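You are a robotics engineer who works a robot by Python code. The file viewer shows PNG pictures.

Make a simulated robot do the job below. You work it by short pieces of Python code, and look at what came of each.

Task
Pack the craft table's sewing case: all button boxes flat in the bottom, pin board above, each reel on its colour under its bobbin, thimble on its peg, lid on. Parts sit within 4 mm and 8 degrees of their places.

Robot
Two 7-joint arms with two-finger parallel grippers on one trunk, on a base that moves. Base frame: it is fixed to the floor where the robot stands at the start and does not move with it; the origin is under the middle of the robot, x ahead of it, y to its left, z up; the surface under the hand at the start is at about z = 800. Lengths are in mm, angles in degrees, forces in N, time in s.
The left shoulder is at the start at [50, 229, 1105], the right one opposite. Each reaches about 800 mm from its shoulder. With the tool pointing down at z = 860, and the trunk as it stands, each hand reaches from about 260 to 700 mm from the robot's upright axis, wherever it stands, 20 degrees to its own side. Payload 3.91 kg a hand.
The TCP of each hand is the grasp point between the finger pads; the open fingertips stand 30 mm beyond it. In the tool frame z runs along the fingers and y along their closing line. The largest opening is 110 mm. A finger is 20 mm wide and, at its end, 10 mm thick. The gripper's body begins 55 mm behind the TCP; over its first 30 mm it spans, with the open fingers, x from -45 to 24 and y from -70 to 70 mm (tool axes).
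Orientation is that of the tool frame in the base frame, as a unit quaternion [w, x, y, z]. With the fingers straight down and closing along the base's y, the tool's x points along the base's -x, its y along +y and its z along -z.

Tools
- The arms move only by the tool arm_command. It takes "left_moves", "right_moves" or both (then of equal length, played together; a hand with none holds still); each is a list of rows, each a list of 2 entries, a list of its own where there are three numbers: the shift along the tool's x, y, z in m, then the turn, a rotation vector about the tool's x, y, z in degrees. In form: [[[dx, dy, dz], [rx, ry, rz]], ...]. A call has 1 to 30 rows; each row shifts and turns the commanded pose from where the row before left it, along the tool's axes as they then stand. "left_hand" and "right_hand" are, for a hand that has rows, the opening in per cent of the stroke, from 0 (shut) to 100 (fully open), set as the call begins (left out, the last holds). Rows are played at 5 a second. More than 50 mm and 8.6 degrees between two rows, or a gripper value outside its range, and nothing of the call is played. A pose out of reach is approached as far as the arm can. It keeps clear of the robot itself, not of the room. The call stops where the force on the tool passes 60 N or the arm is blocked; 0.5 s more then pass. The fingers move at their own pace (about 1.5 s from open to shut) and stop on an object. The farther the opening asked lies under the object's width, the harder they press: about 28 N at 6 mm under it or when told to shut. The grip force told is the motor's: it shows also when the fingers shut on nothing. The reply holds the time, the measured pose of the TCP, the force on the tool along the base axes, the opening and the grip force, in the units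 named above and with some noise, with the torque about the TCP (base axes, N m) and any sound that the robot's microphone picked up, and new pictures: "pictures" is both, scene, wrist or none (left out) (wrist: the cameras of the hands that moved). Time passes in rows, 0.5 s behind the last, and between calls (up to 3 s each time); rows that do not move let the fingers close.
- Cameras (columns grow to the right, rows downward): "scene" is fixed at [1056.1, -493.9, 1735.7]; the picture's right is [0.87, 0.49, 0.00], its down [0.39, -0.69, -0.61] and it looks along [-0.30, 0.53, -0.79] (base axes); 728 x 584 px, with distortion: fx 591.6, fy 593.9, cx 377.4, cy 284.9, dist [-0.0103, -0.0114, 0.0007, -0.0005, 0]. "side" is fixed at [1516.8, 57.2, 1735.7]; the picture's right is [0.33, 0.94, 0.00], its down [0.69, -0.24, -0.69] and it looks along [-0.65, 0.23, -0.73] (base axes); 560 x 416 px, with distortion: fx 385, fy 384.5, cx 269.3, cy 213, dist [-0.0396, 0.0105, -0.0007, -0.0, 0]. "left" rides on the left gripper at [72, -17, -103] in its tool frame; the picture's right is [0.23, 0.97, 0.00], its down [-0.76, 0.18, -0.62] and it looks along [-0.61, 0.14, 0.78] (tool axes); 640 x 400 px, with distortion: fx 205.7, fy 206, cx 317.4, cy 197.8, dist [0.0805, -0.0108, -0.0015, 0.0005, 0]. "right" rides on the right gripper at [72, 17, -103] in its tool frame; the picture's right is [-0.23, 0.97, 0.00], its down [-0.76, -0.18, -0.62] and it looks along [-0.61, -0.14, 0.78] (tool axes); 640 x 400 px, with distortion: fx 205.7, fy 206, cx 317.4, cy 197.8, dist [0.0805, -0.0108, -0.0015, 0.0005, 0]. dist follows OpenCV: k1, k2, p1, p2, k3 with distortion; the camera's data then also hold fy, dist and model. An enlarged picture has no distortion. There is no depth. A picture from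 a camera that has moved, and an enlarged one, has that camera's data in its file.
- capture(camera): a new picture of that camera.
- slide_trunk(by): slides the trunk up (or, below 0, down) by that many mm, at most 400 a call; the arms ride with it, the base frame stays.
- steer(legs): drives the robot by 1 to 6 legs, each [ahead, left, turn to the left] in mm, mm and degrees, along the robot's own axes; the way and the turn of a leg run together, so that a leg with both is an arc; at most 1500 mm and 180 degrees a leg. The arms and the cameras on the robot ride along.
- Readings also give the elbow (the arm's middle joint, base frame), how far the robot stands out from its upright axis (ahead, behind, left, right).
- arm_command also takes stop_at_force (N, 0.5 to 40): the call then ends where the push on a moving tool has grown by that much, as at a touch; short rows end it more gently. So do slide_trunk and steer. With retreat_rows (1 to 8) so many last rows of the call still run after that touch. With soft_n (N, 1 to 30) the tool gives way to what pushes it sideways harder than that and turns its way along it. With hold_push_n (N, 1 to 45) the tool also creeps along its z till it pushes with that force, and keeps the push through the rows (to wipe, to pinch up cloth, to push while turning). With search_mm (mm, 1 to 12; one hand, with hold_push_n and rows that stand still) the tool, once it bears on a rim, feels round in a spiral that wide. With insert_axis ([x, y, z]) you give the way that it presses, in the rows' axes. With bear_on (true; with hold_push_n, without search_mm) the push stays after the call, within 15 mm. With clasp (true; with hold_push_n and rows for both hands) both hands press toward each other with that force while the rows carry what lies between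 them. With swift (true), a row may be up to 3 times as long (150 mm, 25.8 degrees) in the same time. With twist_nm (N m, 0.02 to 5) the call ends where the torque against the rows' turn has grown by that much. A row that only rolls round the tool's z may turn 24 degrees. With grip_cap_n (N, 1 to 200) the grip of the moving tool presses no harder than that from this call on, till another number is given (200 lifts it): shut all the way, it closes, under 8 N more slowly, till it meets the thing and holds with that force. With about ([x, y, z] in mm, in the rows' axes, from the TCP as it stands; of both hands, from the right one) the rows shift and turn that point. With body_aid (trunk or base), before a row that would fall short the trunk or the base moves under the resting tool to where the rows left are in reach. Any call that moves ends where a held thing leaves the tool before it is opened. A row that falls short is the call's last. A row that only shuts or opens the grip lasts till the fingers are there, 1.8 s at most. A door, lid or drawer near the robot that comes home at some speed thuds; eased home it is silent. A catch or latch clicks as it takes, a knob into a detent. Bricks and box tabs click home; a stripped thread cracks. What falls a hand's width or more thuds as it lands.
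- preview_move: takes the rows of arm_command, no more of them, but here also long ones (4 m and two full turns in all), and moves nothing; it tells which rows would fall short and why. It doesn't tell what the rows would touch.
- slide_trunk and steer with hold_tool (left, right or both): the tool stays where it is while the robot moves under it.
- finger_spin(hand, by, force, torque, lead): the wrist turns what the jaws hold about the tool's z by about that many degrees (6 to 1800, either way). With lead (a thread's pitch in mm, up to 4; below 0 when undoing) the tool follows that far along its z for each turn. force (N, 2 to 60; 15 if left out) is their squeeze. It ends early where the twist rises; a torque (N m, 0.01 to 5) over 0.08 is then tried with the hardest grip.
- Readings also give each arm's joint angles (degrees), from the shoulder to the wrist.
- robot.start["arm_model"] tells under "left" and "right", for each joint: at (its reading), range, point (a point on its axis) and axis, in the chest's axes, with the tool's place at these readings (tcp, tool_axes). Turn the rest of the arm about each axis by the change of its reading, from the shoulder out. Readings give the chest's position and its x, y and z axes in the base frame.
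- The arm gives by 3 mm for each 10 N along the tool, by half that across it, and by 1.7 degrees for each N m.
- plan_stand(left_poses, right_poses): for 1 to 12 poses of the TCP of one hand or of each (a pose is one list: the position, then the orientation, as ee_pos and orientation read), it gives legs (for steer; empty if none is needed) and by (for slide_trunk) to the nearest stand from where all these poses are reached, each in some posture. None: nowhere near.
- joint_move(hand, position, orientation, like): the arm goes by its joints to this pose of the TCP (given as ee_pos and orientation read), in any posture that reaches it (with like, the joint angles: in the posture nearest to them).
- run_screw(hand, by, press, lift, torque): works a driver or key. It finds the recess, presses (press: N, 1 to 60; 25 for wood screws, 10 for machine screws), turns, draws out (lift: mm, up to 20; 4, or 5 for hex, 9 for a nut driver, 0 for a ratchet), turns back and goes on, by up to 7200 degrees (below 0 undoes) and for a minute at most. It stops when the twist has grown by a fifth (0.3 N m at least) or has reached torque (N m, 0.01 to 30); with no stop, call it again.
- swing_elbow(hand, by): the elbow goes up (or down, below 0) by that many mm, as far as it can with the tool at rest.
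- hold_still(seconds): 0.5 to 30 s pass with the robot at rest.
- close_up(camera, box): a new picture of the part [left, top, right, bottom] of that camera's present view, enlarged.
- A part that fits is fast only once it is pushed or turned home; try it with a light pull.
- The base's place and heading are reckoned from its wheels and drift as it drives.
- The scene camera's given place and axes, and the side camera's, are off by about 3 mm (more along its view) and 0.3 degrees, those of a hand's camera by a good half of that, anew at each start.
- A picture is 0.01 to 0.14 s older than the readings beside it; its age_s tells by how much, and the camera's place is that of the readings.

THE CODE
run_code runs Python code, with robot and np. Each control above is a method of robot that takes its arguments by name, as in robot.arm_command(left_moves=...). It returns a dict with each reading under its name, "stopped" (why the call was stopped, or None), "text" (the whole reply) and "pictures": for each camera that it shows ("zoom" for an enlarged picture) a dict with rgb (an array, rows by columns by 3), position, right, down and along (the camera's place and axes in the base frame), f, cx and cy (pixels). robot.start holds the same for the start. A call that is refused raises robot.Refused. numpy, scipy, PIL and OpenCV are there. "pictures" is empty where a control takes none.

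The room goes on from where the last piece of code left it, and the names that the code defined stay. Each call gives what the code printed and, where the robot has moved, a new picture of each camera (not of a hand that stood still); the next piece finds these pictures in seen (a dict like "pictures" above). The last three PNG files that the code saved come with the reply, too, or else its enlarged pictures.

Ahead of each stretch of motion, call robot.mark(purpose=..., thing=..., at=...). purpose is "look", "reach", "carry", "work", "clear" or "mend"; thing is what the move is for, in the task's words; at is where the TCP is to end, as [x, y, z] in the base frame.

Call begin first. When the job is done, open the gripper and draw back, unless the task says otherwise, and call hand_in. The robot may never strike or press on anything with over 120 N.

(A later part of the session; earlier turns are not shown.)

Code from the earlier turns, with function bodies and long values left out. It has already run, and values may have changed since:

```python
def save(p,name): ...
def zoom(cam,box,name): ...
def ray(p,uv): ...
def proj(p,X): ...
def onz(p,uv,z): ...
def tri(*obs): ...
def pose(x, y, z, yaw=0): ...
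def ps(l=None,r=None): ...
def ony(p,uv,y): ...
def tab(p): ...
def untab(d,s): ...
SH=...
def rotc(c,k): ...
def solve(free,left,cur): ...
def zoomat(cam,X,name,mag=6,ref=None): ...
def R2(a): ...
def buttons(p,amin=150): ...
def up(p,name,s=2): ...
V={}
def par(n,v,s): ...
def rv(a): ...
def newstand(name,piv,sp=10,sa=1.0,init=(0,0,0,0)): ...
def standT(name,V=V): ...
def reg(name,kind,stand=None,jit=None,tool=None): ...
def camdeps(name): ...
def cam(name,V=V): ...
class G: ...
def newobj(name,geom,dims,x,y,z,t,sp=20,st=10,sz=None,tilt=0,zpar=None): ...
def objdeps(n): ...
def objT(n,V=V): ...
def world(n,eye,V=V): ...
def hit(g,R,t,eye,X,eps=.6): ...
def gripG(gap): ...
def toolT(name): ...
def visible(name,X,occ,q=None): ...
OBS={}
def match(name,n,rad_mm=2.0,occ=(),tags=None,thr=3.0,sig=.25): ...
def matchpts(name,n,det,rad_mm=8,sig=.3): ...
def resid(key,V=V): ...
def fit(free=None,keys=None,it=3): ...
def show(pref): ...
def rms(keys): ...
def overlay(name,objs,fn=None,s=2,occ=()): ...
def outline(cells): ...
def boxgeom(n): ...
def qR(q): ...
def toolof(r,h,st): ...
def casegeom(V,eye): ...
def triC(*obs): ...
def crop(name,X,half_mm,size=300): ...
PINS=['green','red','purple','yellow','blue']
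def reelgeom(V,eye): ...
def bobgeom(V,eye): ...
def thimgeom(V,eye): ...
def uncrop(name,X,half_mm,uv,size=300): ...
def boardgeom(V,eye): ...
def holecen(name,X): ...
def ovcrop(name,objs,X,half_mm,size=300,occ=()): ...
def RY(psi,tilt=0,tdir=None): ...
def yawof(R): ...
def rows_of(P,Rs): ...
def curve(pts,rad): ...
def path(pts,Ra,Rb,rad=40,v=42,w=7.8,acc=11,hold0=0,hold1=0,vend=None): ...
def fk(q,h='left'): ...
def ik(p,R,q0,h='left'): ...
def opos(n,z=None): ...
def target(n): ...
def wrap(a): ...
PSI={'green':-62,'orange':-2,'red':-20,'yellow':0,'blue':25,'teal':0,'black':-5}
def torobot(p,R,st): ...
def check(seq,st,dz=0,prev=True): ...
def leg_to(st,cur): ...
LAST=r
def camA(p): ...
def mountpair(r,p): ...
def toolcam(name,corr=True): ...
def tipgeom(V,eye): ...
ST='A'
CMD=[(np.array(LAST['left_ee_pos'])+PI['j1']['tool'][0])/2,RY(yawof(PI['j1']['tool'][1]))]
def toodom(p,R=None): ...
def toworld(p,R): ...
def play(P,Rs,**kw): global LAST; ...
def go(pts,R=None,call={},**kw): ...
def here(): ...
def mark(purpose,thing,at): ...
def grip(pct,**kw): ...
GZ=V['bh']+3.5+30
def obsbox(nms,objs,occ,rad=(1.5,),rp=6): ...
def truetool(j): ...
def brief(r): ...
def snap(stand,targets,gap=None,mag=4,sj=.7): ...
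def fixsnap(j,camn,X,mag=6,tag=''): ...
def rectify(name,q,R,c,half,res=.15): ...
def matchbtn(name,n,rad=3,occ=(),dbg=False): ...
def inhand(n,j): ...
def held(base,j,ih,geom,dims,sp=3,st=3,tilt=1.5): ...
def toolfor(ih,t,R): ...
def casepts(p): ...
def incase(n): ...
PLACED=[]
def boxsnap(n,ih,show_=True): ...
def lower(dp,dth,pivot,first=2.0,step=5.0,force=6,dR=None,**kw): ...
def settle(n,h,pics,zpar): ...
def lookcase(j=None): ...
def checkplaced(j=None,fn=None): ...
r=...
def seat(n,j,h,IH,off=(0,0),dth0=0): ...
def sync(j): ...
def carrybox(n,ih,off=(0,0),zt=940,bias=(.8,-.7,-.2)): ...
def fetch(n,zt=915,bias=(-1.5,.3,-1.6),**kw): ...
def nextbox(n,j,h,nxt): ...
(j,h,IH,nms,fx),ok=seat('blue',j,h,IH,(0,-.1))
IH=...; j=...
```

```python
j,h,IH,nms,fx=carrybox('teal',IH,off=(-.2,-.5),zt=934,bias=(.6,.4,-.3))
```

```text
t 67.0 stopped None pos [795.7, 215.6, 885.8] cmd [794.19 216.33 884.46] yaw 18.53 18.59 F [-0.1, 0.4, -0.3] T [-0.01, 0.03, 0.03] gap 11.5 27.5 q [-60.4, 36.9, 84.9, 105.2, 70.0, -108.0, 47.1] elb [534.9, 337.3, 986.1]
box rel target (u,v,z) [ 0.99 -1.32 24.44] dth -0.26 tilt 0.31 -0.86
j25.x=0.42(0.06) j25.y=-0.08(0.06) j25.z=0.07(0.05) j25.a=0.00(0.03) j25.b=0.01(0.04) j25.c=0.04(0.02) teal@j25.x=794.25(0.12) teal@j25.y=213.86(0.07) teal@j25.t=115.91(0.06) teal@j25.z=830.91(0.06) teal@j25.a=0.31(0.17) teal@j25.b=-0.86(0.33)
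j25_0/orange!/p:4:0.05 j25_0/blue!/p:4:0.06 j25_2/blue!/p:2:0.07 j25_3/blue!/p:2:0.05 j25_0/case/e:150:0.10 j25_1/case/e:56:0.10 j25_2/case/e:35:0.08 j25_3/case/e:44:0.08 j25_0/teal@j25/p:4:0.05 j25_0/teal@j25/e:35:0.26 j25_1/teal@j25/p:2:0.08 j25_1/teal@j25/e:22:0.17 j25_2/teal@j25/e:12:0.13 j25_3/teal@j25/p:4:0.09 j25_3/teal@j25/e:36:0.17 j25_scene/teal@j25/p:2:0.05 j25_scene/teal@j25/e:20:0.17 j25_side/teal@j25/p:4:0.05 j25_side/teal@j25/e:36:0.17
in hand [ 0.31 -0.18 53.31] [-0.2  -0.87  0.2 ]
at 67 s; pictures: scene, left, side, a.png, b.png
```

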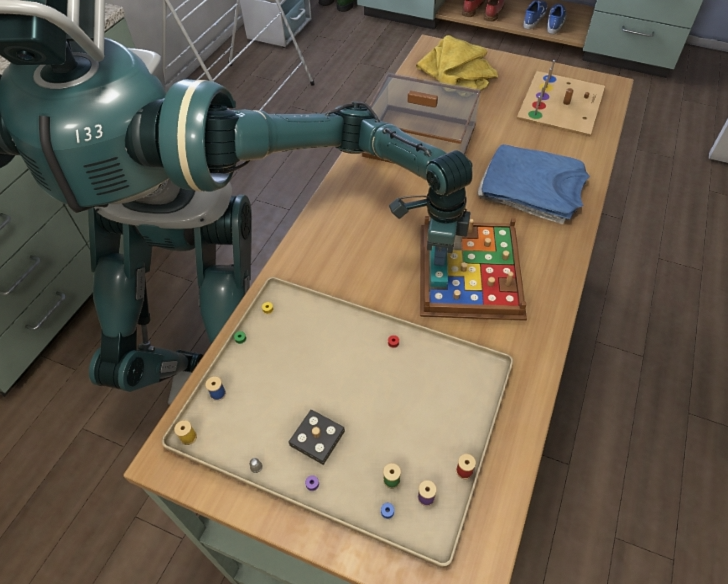

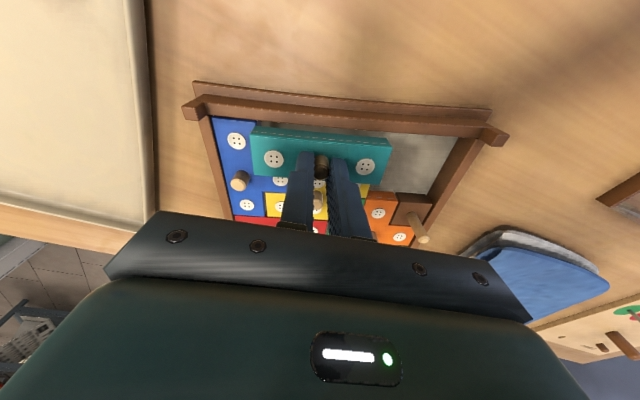

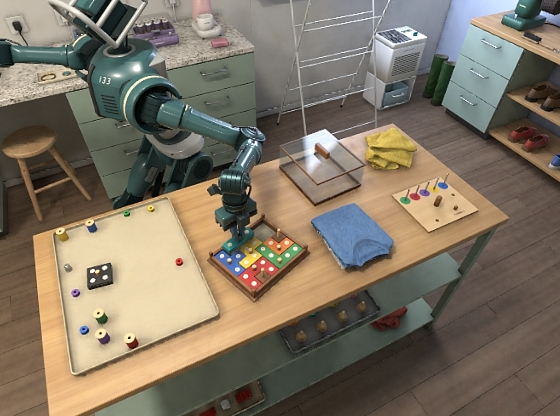

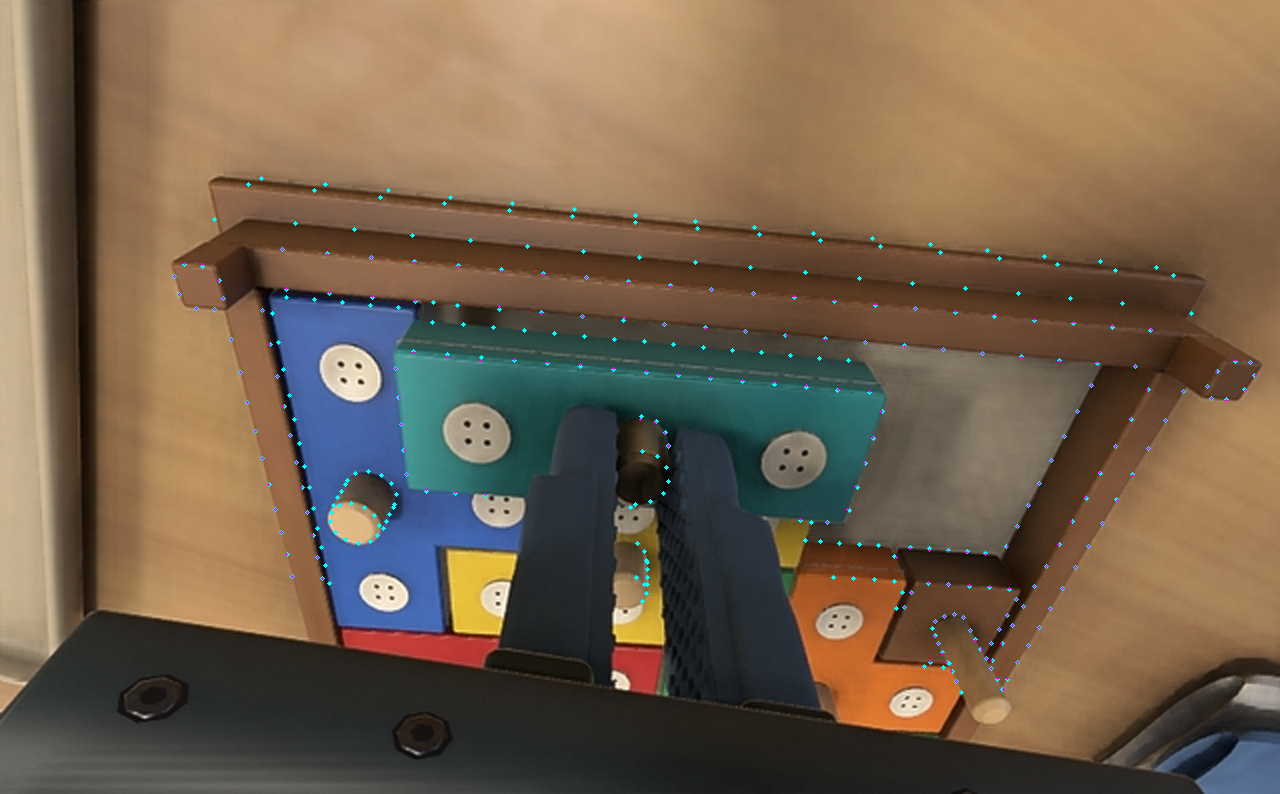

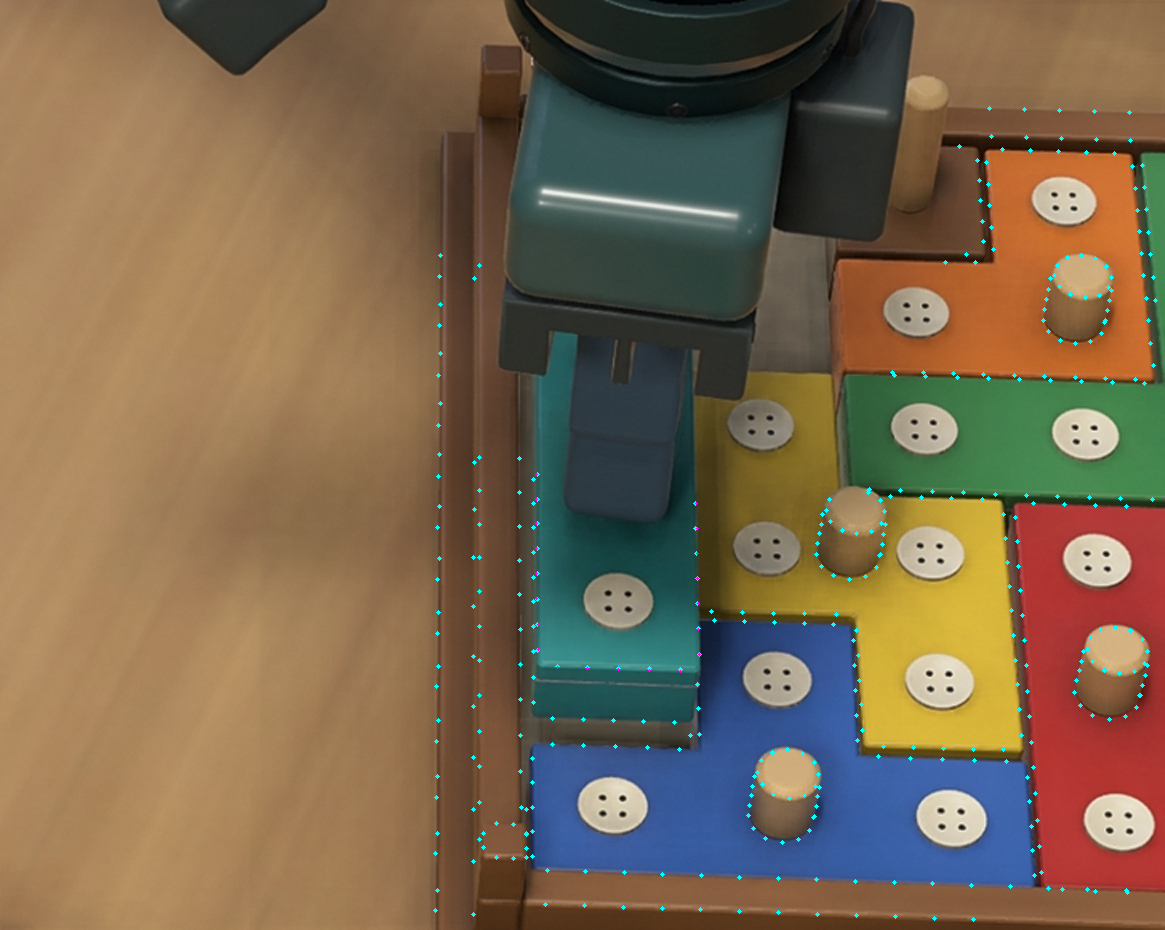

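```python
(j,h,IH,nms,fx),ok=seat('teal',j,h,IH,(-.25,-.5));print(ok)
if ok: j,IH,nms=nextbox('teal',j,h,'black')
```

```text
sync [2.06 0.35 0.17] [-0.1  -0.29 -0.06]
t 68.9 stopped None pos [794.2, 215.6, 861.4] cmd [794.96 216.93 859.79] yaw 18.53 18.85 F [0.3, 0.2, 3.5] T [-0.02, 0.01, 0.01] gap 11.6 28.1 q [-59.2, 35.2, 81.1, 105.0, 67.8, -105.0, 46.5] elb [526.5, 335.6, 977.6]
box rel target (u,v,z) [-1.16 -0.19  0.08] dth -0.16 tilt -0.16 0.45
j26.x=1.82(0.05) j26.y=0.33(0.05) j26.z=0.34(0.05) j26.a=-0.07(0.04) j26.b=0.04(0.05) j26.c=0.01(0.03) teal@j26.x=791.82(0.12) teal@j26.y=213.92(0.07) teal@j26.t=116.01(0.05) teal@j26.z=806.55(0.06) teal@j26.a=-0.16(0.18) teal@j26.b=0.45(0.35)
j26_0/orange!/p:2:0.04 j26_0/blue!/p:4:0.05 j26_3/blue!/p:4:0.01 j26_0/case/e:111:0.10 j26_1/case/e:43:0.10 j26_2/case/e:33:0.07 j26_3/case/e:32:0.04 j26_0/teal@j26/p:4:0.06 j26_0/teal@j26/e:30:0.16 j26_1/teal@j26/p:2:0.01 j26_1/teal@j26/e:22:0.16 j26_2/teal@j26/e:10:0.36 j26_3/teal@j26/p:4:0.03 j26_3/teal@j26/e:30:0.12 j26_scene/teal@j26/p:2:0.02 j26_scene/teal@j26/e:20:0.23 j26_side/teal@j26/p:4:0.05 j26_side/teal@j26/e:37:0.21
in hand [ 0.62 -0.15 53.24] [ 0.1   1.39 -0.11]
True
sync [-0.81 -0.17  0.41] [-0.04 -0.27 -0.33]
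t 69.5 stopped None pos [795.0, 215.9, 859.7] cmd [794.15 216.76 860.2 ] yaw 19.0 18.85 F [0.7, 1.4, 0.0] T [0.01, 0.0, 0.02] gap 28.6 0.1 q [-59.1, 35.1, 81.0, 105.0, 67.7, -104.9, 46.9] elb [526.5, 335.6, 977.6]
t 73.2 stopped None pos [771.4, -193.6, 857.0] cmd [ 771.65 -193.16  856.63] yaw -4.81 -4.96 F [0.3, -0.2, -0.1] T [-0.01, -0.04, -0.05] gap 28.6 0.1 q [-53.2, 110.7, 31.2, 94.0, 101.5, -65.9, 79.8] elb [723.6, 79.5, 1162.7]
j27_0/black/p:4:0.07 j27_1/black/p:4:0.04 j27_0/black/e:39:0.22 j27_1/black/e:35:0.13
sync [-0.38  0.38 -0.77] [ 0.06 -0.23  0.37]
knob in tool [ 1.31 -0.24 51.9 ]
k28sceneA/green!/p:8:0.03 k28sceneA/orange!/p:4:0.02 k28sceneA/red!/p:4:0.03 k28sceneA/yellow!/p:8:0.02 k28sceneA/blue!/p:2:0.02 k28sceneA/teal!/p:4:0.01 k28sceneB/green!/p:6:0.02 k28sceneB/orange!/p:2:0.02 k28sceneB/red!/p:8:0.03 k28sceneB/yellow!/p:8:0.02 k28sceneB/blue!/p:6:0.01 k28sceneB/teal!/p:4:0.01 k28side/green!/p:8:0.02 k28side/orange!/p:4:0.03 k28side/red!/p:8:0.02 k28side/yellow!/p:8:0.01 k28side/blue!/p:6:0.01 k28side/teal!/p:4:0.01
green! [ 0.33  0.11 -0.06] -0.03
orange! [ 0.21 -0.52 -0.06] 0.18
red! [ 0.5  -0.46 -0.06] -0.11
yellow! [-0.04  0.04 -0.06] 0.43
blue! [ 0.81 -0.79 -0.06] -0.24
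teal! [-1.04 -0.21 -0.06] 0.0
t 73.9 stopped None pos [771.4, -193.6, 857.0] cmd [ 771.27 -192.78  855.86] yaw -5.16 -4.96 F [-0.6, 0.8, 1.3] T [0.01, 0.02, -0.02] gap 11.5 28.5 q [-53.2, 110.6, 31.2, 94.0, 101.4, -65.9, 79.5] elb [723.6, 79.5, 1162.7]
at 74 s; pictures: scene, left, side, b.png, a.png
```

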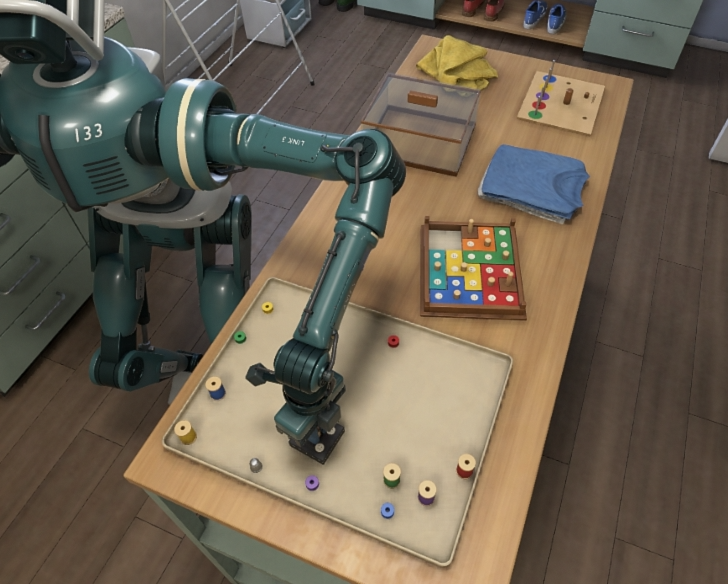

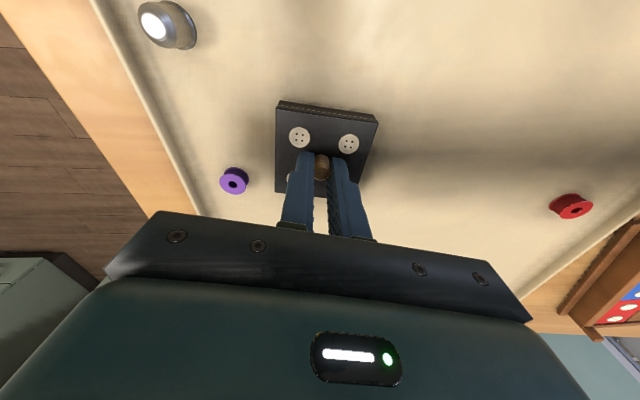

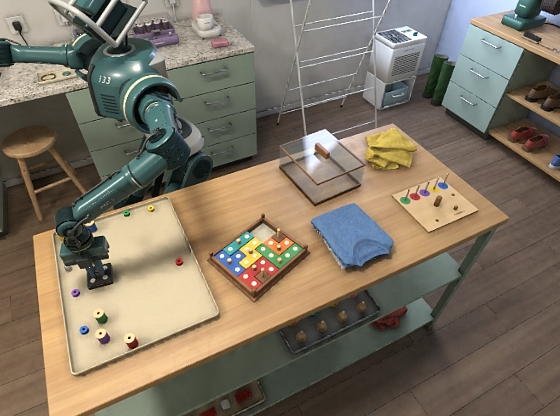

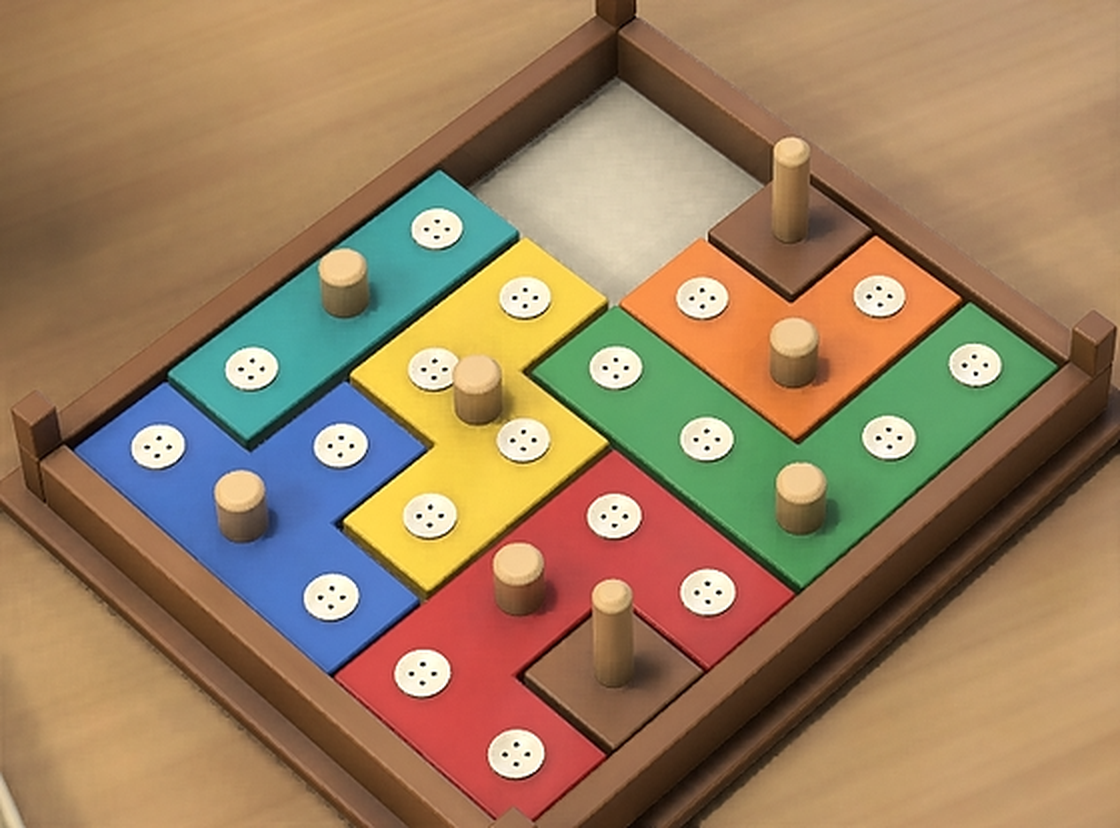

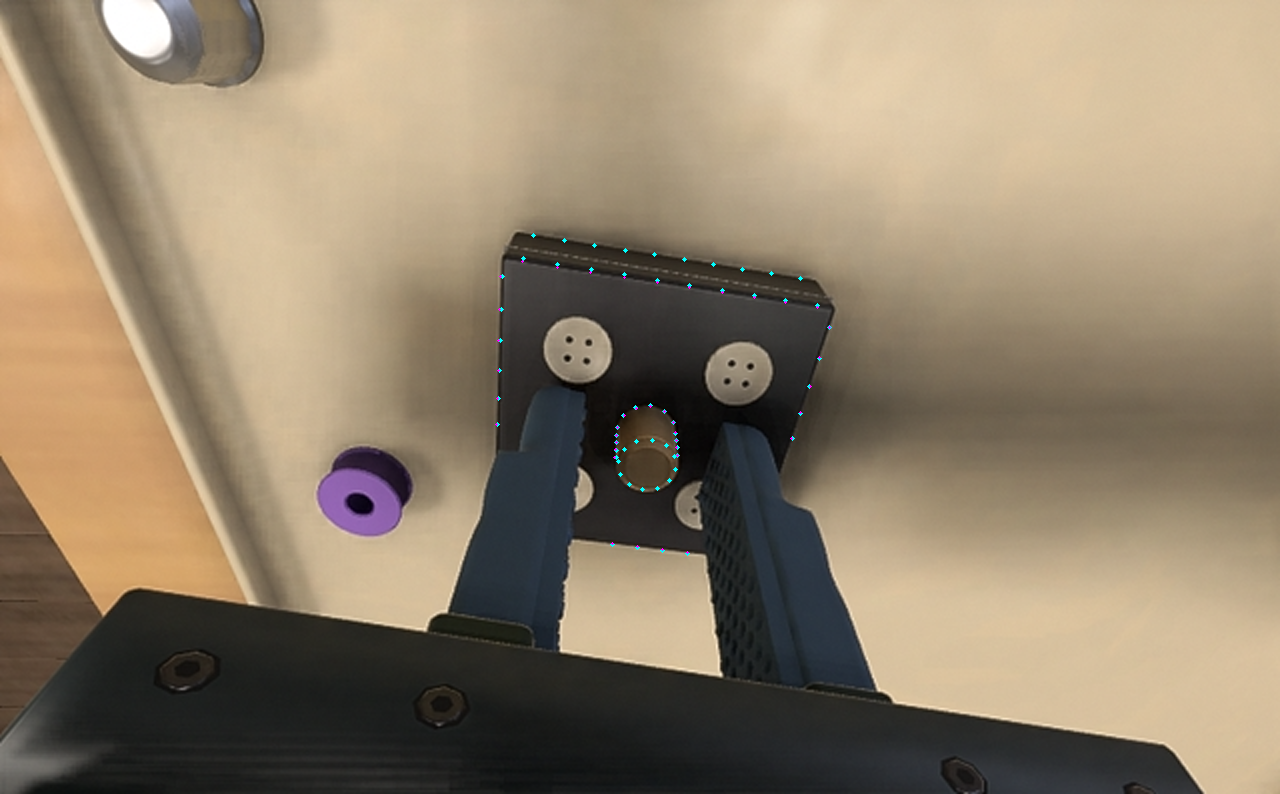

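```python
j,h,IH,nms,fx=carrybox('black',IH,off=(.3,-.3),zt=936,bias=(1.2,.3,0))
```

```text
t 77.9 stopped None pos [773.5, 299.9, 882.3] cmd [772.68 301.02 882.79] yaw 22.01 22.17 F [0.1, -0.4, -0.7] T [-0.01, -0.01, -0.01] gap 11.5 28.4 q [-63.1, 28.4, 91.5, 100.5, 68.7, -107.8, 36.1] elb [491.7, 351.6, 989.3]
box rel target (u,v,z) [-0.62 -0.23 23.17] dth 0.59 tilt -0.31 0.09
j29.x=-0.64(0.04) j29.y=0.23(0.05) j29.z=1.24(0.07) j29.a=0.14(0.04) j29.b=-0.12(0.03) j29.c=0.16(0.02) black@j29.x=770.05(0.07) black@j29.y=298.01(0.06) black@j29.t=26.77(0.07) black@j29.z=829.65(0.06) black@j29.a=-0.31(0.15) black@j29.b=0.09(0.16)
j29_0/green!/p:4:0.06 j29_0/red!/p:4:0.06 j29_0/yellow!/p:8:0.06 j29_0/blue!/p:4:0.05 j29_0/teal!/p:4:0.04 j29_2/teal!/p:4:0.02 j29_3/green!/p:2:0.04 j29_3/yellow!/p:2:0.02 j29_3/teal!/p:2:0.03 j29_0/case/e:49:0.24 j29_1/case/e:28:0.12 j29_2/case/e:29:0.44 j29_3/case/e:36:0.15 j29_0/black@j29/p:4:0.05 j29_0/black@j29/e:31:0.23 j29_1/black@j29/p:2:0.04 j29_1/black@j29/e:18:0.26 j29_2/black@j29/p:2:0.02 j29_2/black@j29/e:11:0.48 j29_3/black@j29/p:4:0.03 j29_3/black@j29/e:31:0.19 j29_scene/black@j29/p:6:0.03 j29_scene/black@j29/e:28:0.25 j29_side/black@j29/p:4:0.09 j29_side/black@j29/e:33:0.24
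in hand [ 1.57 -0.19 51.83] [-0.03  0.17 -0.61]
at 78 s; pictures: scene, left, side, a.png, b.png
```

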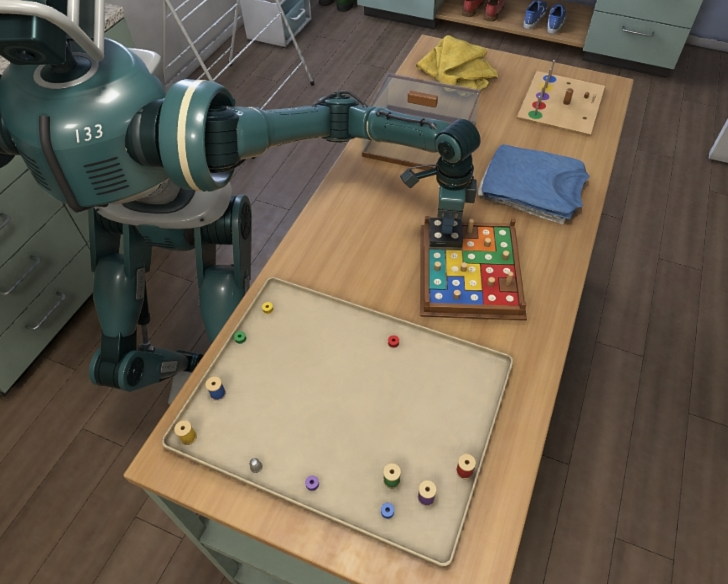

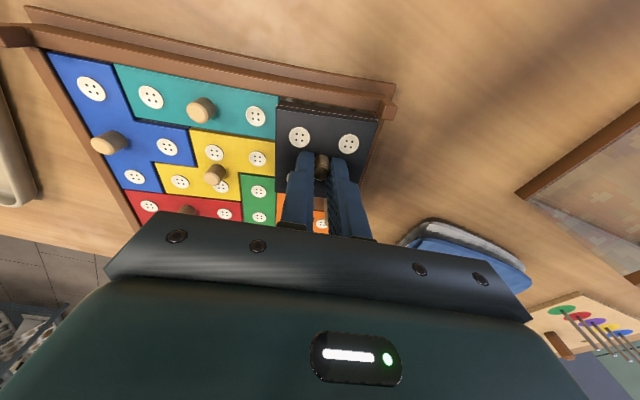

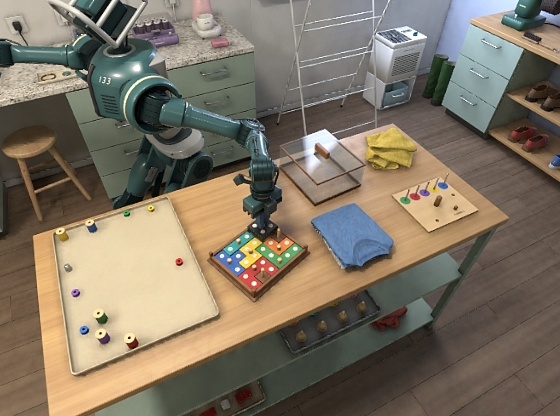

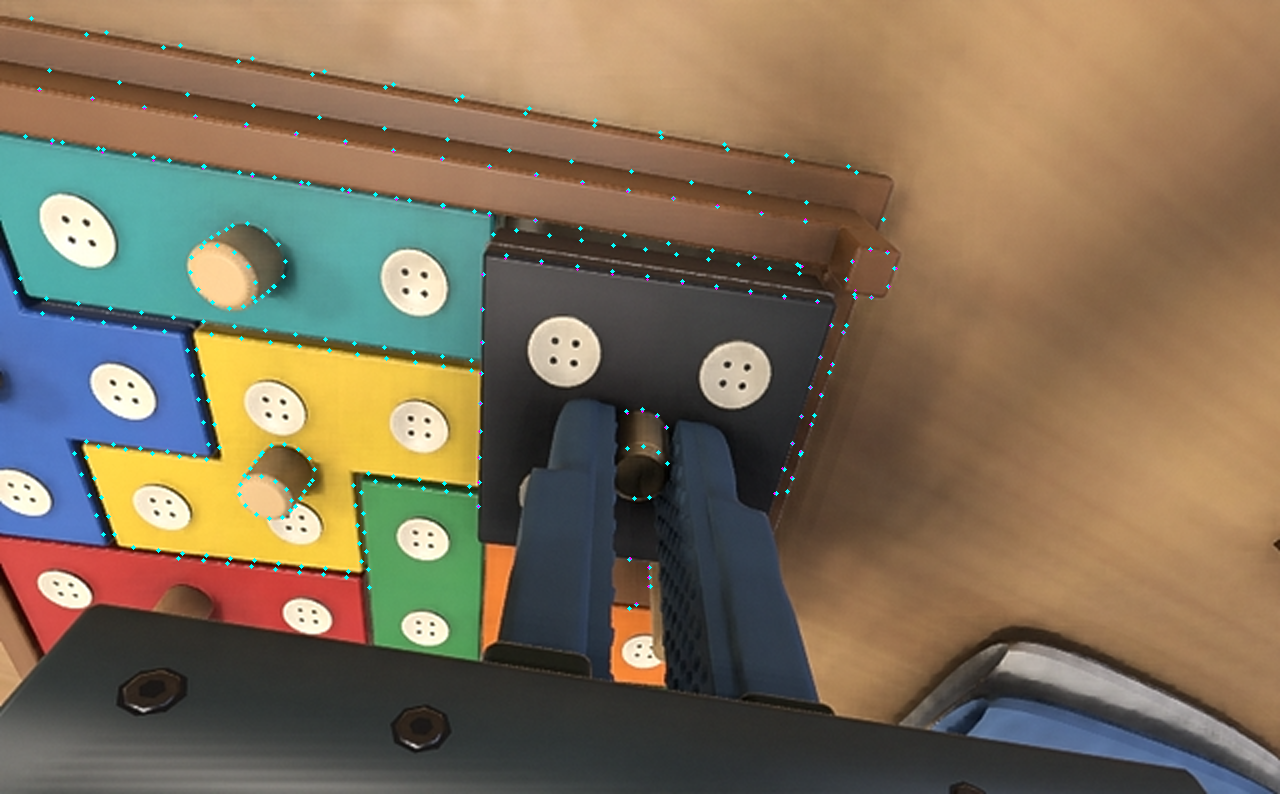

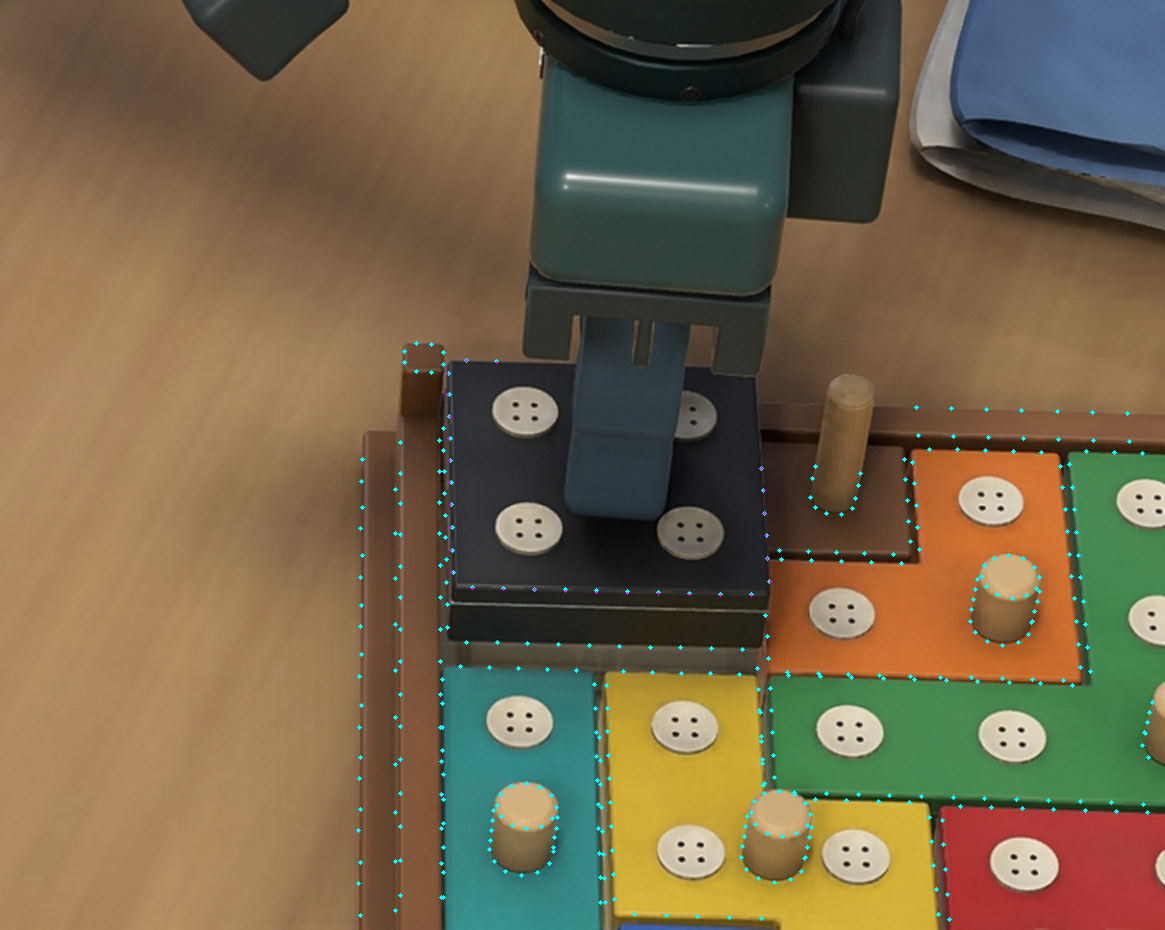

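```python
(j,h,IH,nms,fx),ok=seat('black',j,h,IH,(-.1,0));print(ok)
if ok:
    sync(j);mark('clear','black button box',here()[0]+[0,0,60]);grip(30);settle('black',h,None,'zin')
```

```text
sync [ 0.51  0.29 -0.9 ] [-0.11 -0.25 -0.02]
t 79.7 stopped None pos [773.3, 299.8, 860.0] cmd [773.55 301.67 858.32] yaw 21.56 21.58 F [0.6, 0.7, -1.2] T [0.01, 0.02, 0.02] gap 11.5 28.3 q [-61.7, 27.4, 88.3, 99.9, 66.8, -105.0, 34.9] elb [482.7, 351.4, 978.8]
box rel target (u,v,z) [-0.3 -1.   0.5] dth 0.13 tilt -0.19 -0.13
j30.x=-0.28(0.04) j30.y=0.01(0.05) j30.z=-0.45(0.06) j30.a=0.04(0.06) j30.b=-0.08(0.05) j30.c=-0.02(0.02) black@j30.x=770.69(0.07) black@j30.y=297.45(0.06) black@j30.t=26.30(0.07) black@j30.z=806.97(0.06) black@j30.a=-0.19(0.14) black@j30.b=-0.13(0.15)
j30_0/green!/p:2:0.08 j30_0/yellow!/p:6:0.09 j30_0/blue!/p:2:0.08 j30_0/teal!/p:2:0.06 j30_2/teal!/p:2:0.01 j30_3/yellow!/p:2:0.03 j30_3/teal!/p:2:0.03 j30_0/case/e:53:0.18 j30_1/case/e:32:0.13 j30_2/case/e:26:0.45 j30_3/case/e:41:0.18 j30_0/black@j30/p:4:0.08 j30_0/black@j30/e:29:0.32 j30_1/black@j30/p:2:0.03 j30_1/black@j30/e:19:0.28 j30_2/black@j30/p:2:0.02 j30_2/black@j30/e:12:0.55 j30_3/black@j30/p:4:0.03 j30_3/black@j30/e:31:0.20 j30_scene/black@j30/p:6:0.03 j30_scene/black@j30/e:28:0.18 j30_side/black@j30/p:4:0.03 j30_side/black@j30/e:33:0.09
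in hand [ 1.62 -0.17 51.47] [-0.06 -0.22 -0.05]
True
sync [ 0.3  -0.91  0.53] [-0.13 -0.29  0.05]
t 80.5 stopped None pos [772.8, 299.5, 860.0] cmd [773.85 300.77 858.85] yaw 21.56 21.58 F [-0.1, -0.1, 0.4] T [0.04, -0.01, -0.01] gap 32.8 0.0 q [-61.6, 27.4, 88.3, 100.0, 66.8, -105.0, 35.0] elb [482.7, 351.4, 978.8]
at 81 s; pictures: scene, left, side, a.png, b.png
```

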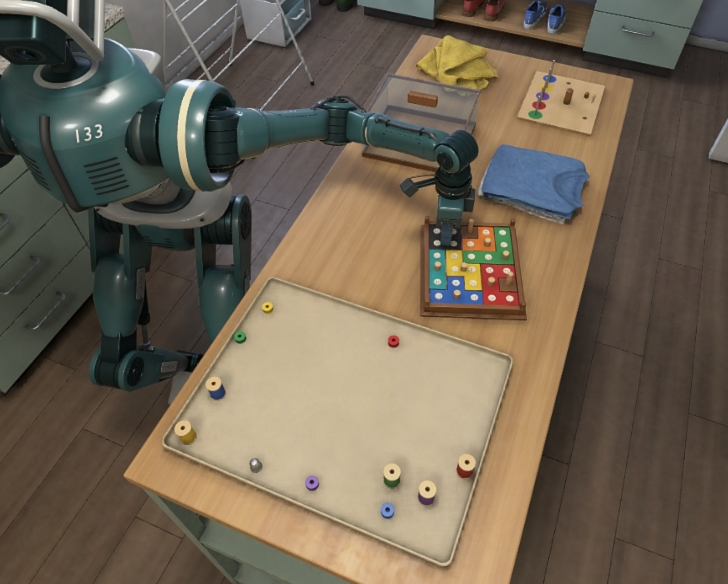

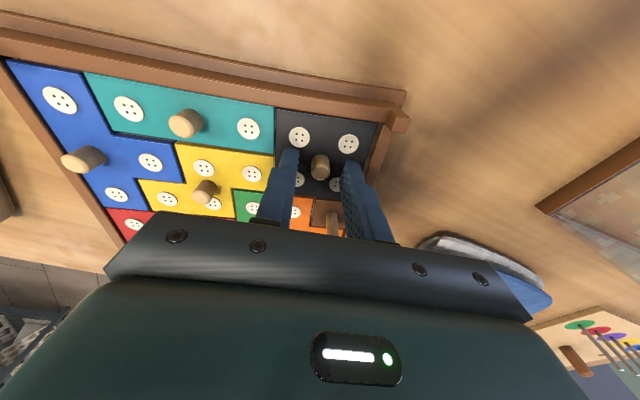

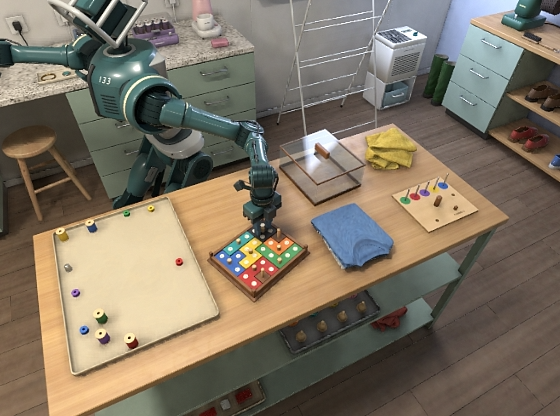

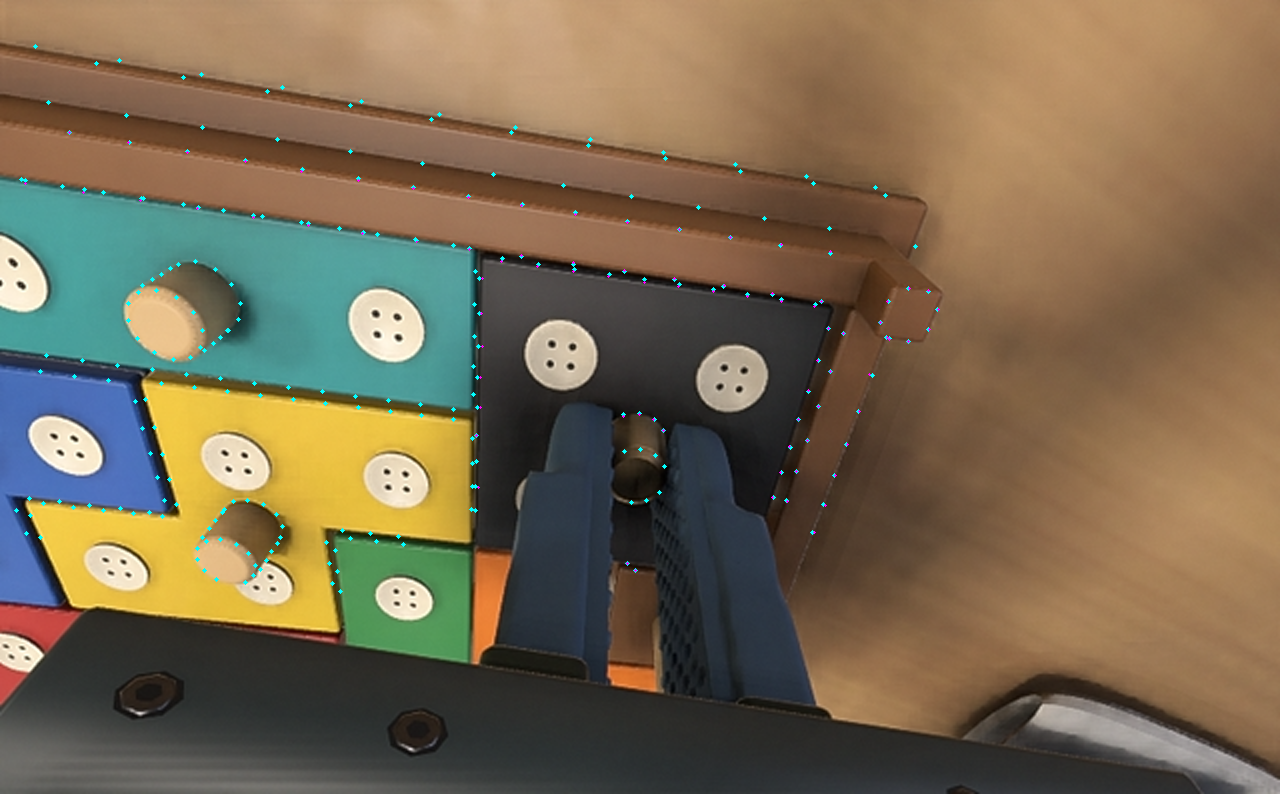

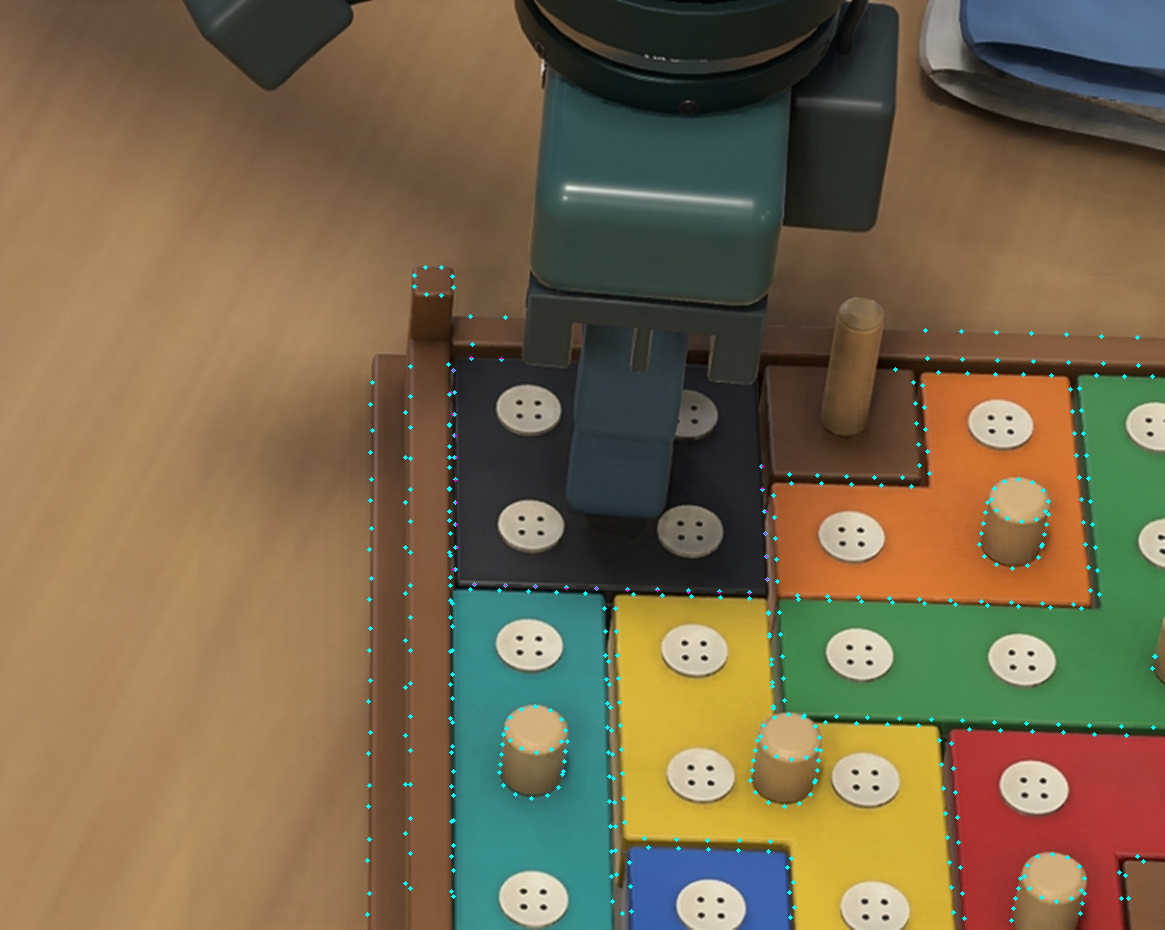

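```python
def prev(seq,s_axis,d_axis=-292,dz=0,start=None,hd=0):
    """preview poses (world) as if the robot stood at table place (d_axis,s_axis), trunk dz higher than now"""
    cur=np.array(LAST['chest position'][:2]);new=untab(d_axis,s_axis);Rh=rv([0,0,-hd]);P=[CMD[0]];Rs=[CMD[1]]
    for nm,p,R in seq:
        q=Rh@np.array([p[0]-new[0],p[1]-new[1],p[2]-dz])+[cur[0],cur[1],0];P.append(q);Rs.append(Rh@R)
    o=robot.preview_move(left_moves=rows_of(P,Rs));print([s[0] for s in seq],'->',o['text']);return P,Rs
Rb,tb=objT('board');KB=Rb@[V['pku'],V['pkv'],V['pth']]+tb;print(KB,tab(KB),tab(LAST['chest position']))
def W(d,s,z): return np.array([*untab(d,s),z])
for dz in(0,70):
    prev([('over',KB+[0,0,185],RY(-83.5)),('knob',KB+[0,0,36],RY(-83.5)),('over',KB+[0,0,185],RY(-83.5))],640,dz=dz)
ZB=V['ztab']+V['czp']
def pinw(c,z=0): return casepts([V['pu'],(PINS.index(c)-2)*V['pp'],V['czp']+V['pth']+z])
for dz in(0,70,110):
    print('dz',dz);R=RY(-64)
    s=[('board hi',casepts([12,-5,190]),R),('board',casepts([12,-5,85]),R)]
    for c in('green','red','purple'):
        s+=[(c,opos('reel_'+c,848),R),('pin hi',pinw(c,110),R),('pin',pinw(c,44),R)]
    prev(s,-72,-285,dz)
    s=[('board',casepts([12,-5,85]),R)]
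    for c in('yellow','blue'):
        s+=[(c,opos('reel_'+c,848),R),('pin hi',pinw(c,110),R),('pin',pinw(c,44),R)]
    s+=[('thimble',opos('thimble',840),R),('peg hi',casepts([55,40,145]),R),('peg',casepts([55,40,85]),R)]
    prev(s,-72,-285,dz)
```

```text
[843.14 894.89 805.66] [459.6  791.24] [-290.9    14.83]
['over', 'knob', 'over'] -> left hand would fall short: row 3 (row 3: joint 1, 6 at its end (1 is at the shoulder); short by 4.0 mm and 0.0 degrees; another posture of the arm reaches the last pose; with body_aid the robot looks for a place from which the rows are in reach)
['over', 'knob', 'over'] -> every row is in reach
dz 0
['board hi', 'board', 'green', 'pin hi', 'pin', 'red', 'pin hi', 'pin', 'purple', 'pin hi', 'pin'] -> left hand would fall short: row 1 (row 1: joint 1, 6 at its end (1 is at the shoulder); short by 42.0 mm and 23.0 degrees; another posture of the arm reaches the last pose; with body_aid the robot looks for a place from which the rows are in reach)
['board', 'yellow', 'pin hi', 'pin', 'blue', 'pin hi', 'pin', 'thimble', 'peg hi', 'peg'] -> left hand would fall short: row 3, 5, 6 (row 3: joint 1, 6 at its end (1 is at the shoulder); short by 119.0 mm and 0.0 degrees; another posture of the arm reaches the last pose; with body_aid the robot looks for a place from which the rows are in reach)
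dz 70
['board hi', 'board', 'green', 'pin hi', 'pin', 'red', 'pin hi', 'pin', 'purple', 'pin hi', 'pin'] -> every row is in reach
['board', 'yellow', 'pin hi', 'pin', 'blue', 'pin hi', 'pin', 'thimble', 'peg hi', 'peg'] -> left hand would fall short: row 6 (row 6: joint 4 at its end (1 is at the shoulder); short by 448.0 mm and 0.0 degrees; another posture of the arm reaches the last pose; with body_aid the robot looks for a place from which the rows are in reach)
dz 110
['board hi', 'board', 'green', 'pin hi', 'pin', 'red', 'pin hi', 'pin', 'purple', 'pin hi', 'pin'] -> every row is in reach
['board', 'yellow', 'pin hi', 'pin', 'blue', 'pin hi', 'pin', 'thimble', 'peg hi', 'peg'] -> every row is in reach
at 81 s; pictures: scene, side
```

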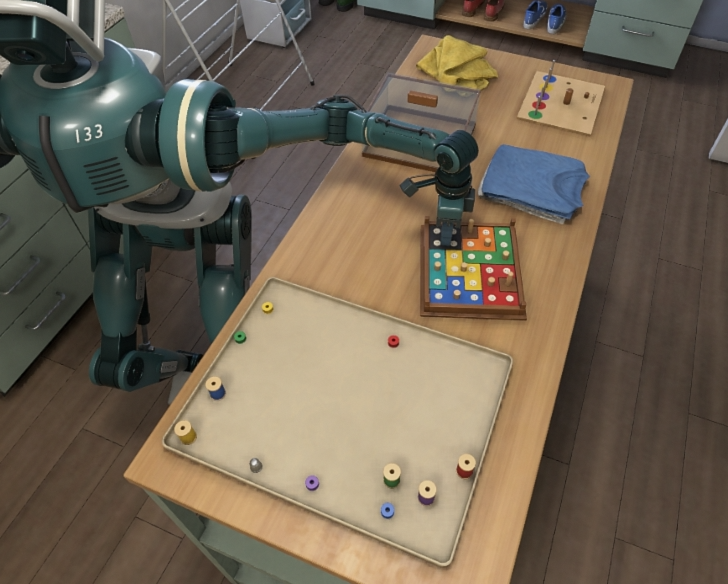

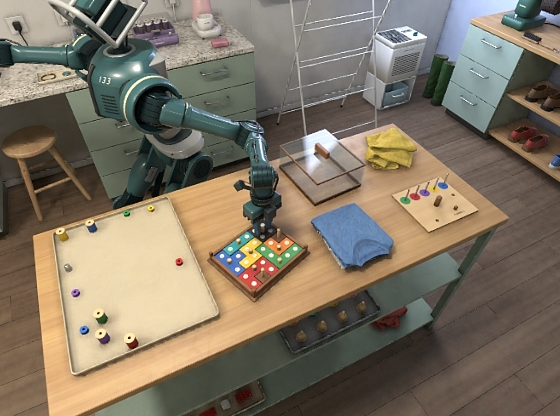

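```python
R=RY(-64)
s=[('board hi',casepts([12,-5,190]),R),('board',casepts([12,-5,85]),R)]
for c in('green','red','purple'): s+=[(c,opos('reel_'+c,848),R),('pin hi',pinw(c,115),R),('pin',pinw(c,44),R)]
prev(s,-85,-275,100)
s=[('board',casepts([12,-5,85]),R)]
for c in('yellow','blue'): s+=[(c,opos('reel_'+c,848),R),('via',W(300,-100,950),R),('pin hi',pinw(c,115),R),('pin',pinw(c,44),R)]
s+=[('thimble',opos('thimble',840),R),('peg hi',casepts([55,40,145]),R),('peg',casepts([55,40,85]),R)]
prev(s,-85,-275,100)
mark('clear','black button box',here()[0]+[0,0,100])
r=robot.slide_trunk(by=100);LAST=r;CMD[0]=CMD[0]+[0,0,100];brief(r);print(r['chest position'],r['stands out'],r['robot x, y, heading'])
pics=checkplaced(None,'a')
```

```text
['board hi', 'board', 'green', 'pin hi', 'pin', 'red', 'pin hi', 'pin', 'purple', 'pin hi', 'pin'] -> every row is in reach
Traceback (most recent call last):
  File "code42", line 9, in <module>
    prev(s,-85,-275,100)
    ~~~~^^^^^^^^^^^^^^^^
  File "code41", line 7, in prev
    o=robot.preview_move(left_moves=rows_of(P,Rs));print([s[0] for s in seq],'->',o['text']);return P,Rs
Refused: row 12 goes too far
at 81 s; pictures: scene, side
```

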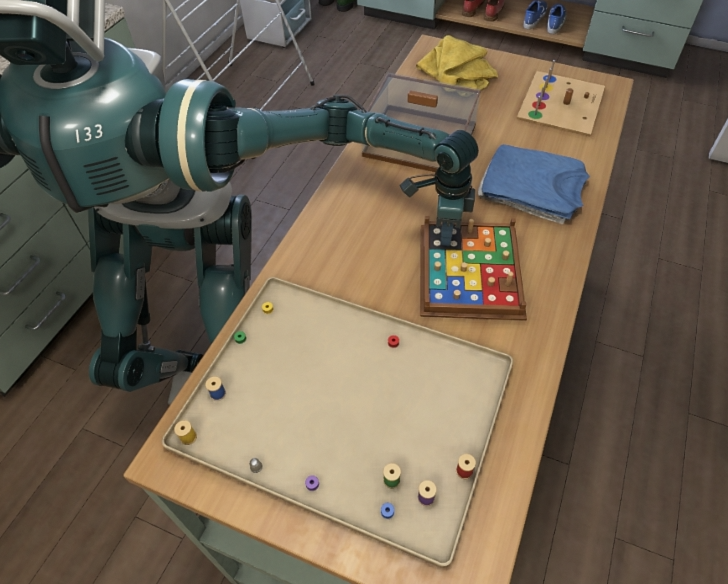

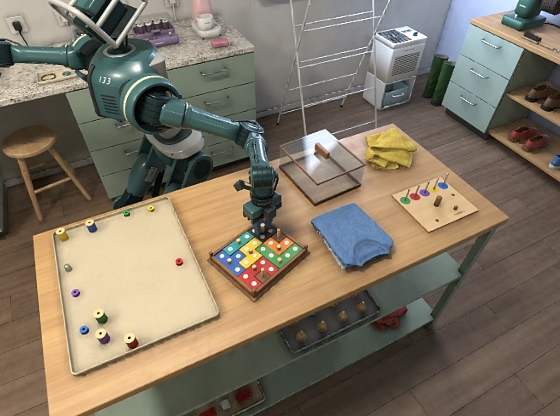

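```python
prev(s[:9],-85,-275,100)
mark('clear','black button box',here()[0]+[0,0,100])
r=robot.slide_trunk(by=100);LAST=r;CMD[0]=CMD[0]+[0,0,100];brief(r);print(r['chest position'],r['stands out'],r['robot x, y, heading'])
pics=checkplaced(None,'a')
```

```text
['board', 'yellow', 'via', 'pin hi', 'pin', 'blue', 'via', 'pin hi', 'pin'] -> every row is in reach
t 82.3 stopped None pos [773.4, 298.3, 959.8] cmd [773.85 300.77 958.85] yaw 21.56 21.58 F [-0.9, 1.0, 0.1] T [0.02, 0.02, -0.01] gap 32.8 0.1 q [-62.7, 27.5, 88.1, 100.0, 67.7, -104.3, 35.5] elb [484.8, 353.9, 1079.8]
[188.3, 37.3, 1204.0] [509.0, 295.0, 687.0, 435.0] [190.3, 34.0, -68.8]
k31sceneA/green!/p:8:0.03 k31sceneA/orange!/p:4:0.02 k31sceneA/red!/p:4:0.03 k31sceneA/yellow!/p:8:0.02 k31sceneA/blue!/p:2:0.02 k31sceneA/teal!/p:4:0.01 k31sceneA/black!/p:8:0.02 k31sceneB/green!/p:6:0.02 k31sceneB/orange!/p:2:0.02 k31sceneB/red!/p:8:0.03 k31sceneB/yellow!/p:8:0.02 k31sceneB/blue!/p:6:0.01 k31sceneB/teal!/p:4:0.01 k31sceneB/black!/p:4:0.01 k31side/green!/p:8:0.02 k31side/orange!/p:4:0.03 k31side/red!/p:8:0.02 k31side/yellow!/p:8:0.01 k31side/blue!/p:6:0.01 k31side/teal!/p:4:0.01 k31side/black!/p:8:0.04
green! [ 0.33  0.12 -0.07] -0.03
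orange! [ 0.21 -0.52 -0.07] 0.18
red! [ 0.5  -0.45 -0.07] -0.11
yellow! [-0.04  0.04 -0.07] 0.43
blue! [ 0.81 -0.79 -0.07] -0.24
teal! [-1.04 -0.21 -0.07] -0.0
black! [-0.65 -1.01 -0.07] 0.11
at 82 s; pictures: scene, right, left, side, a.png
```

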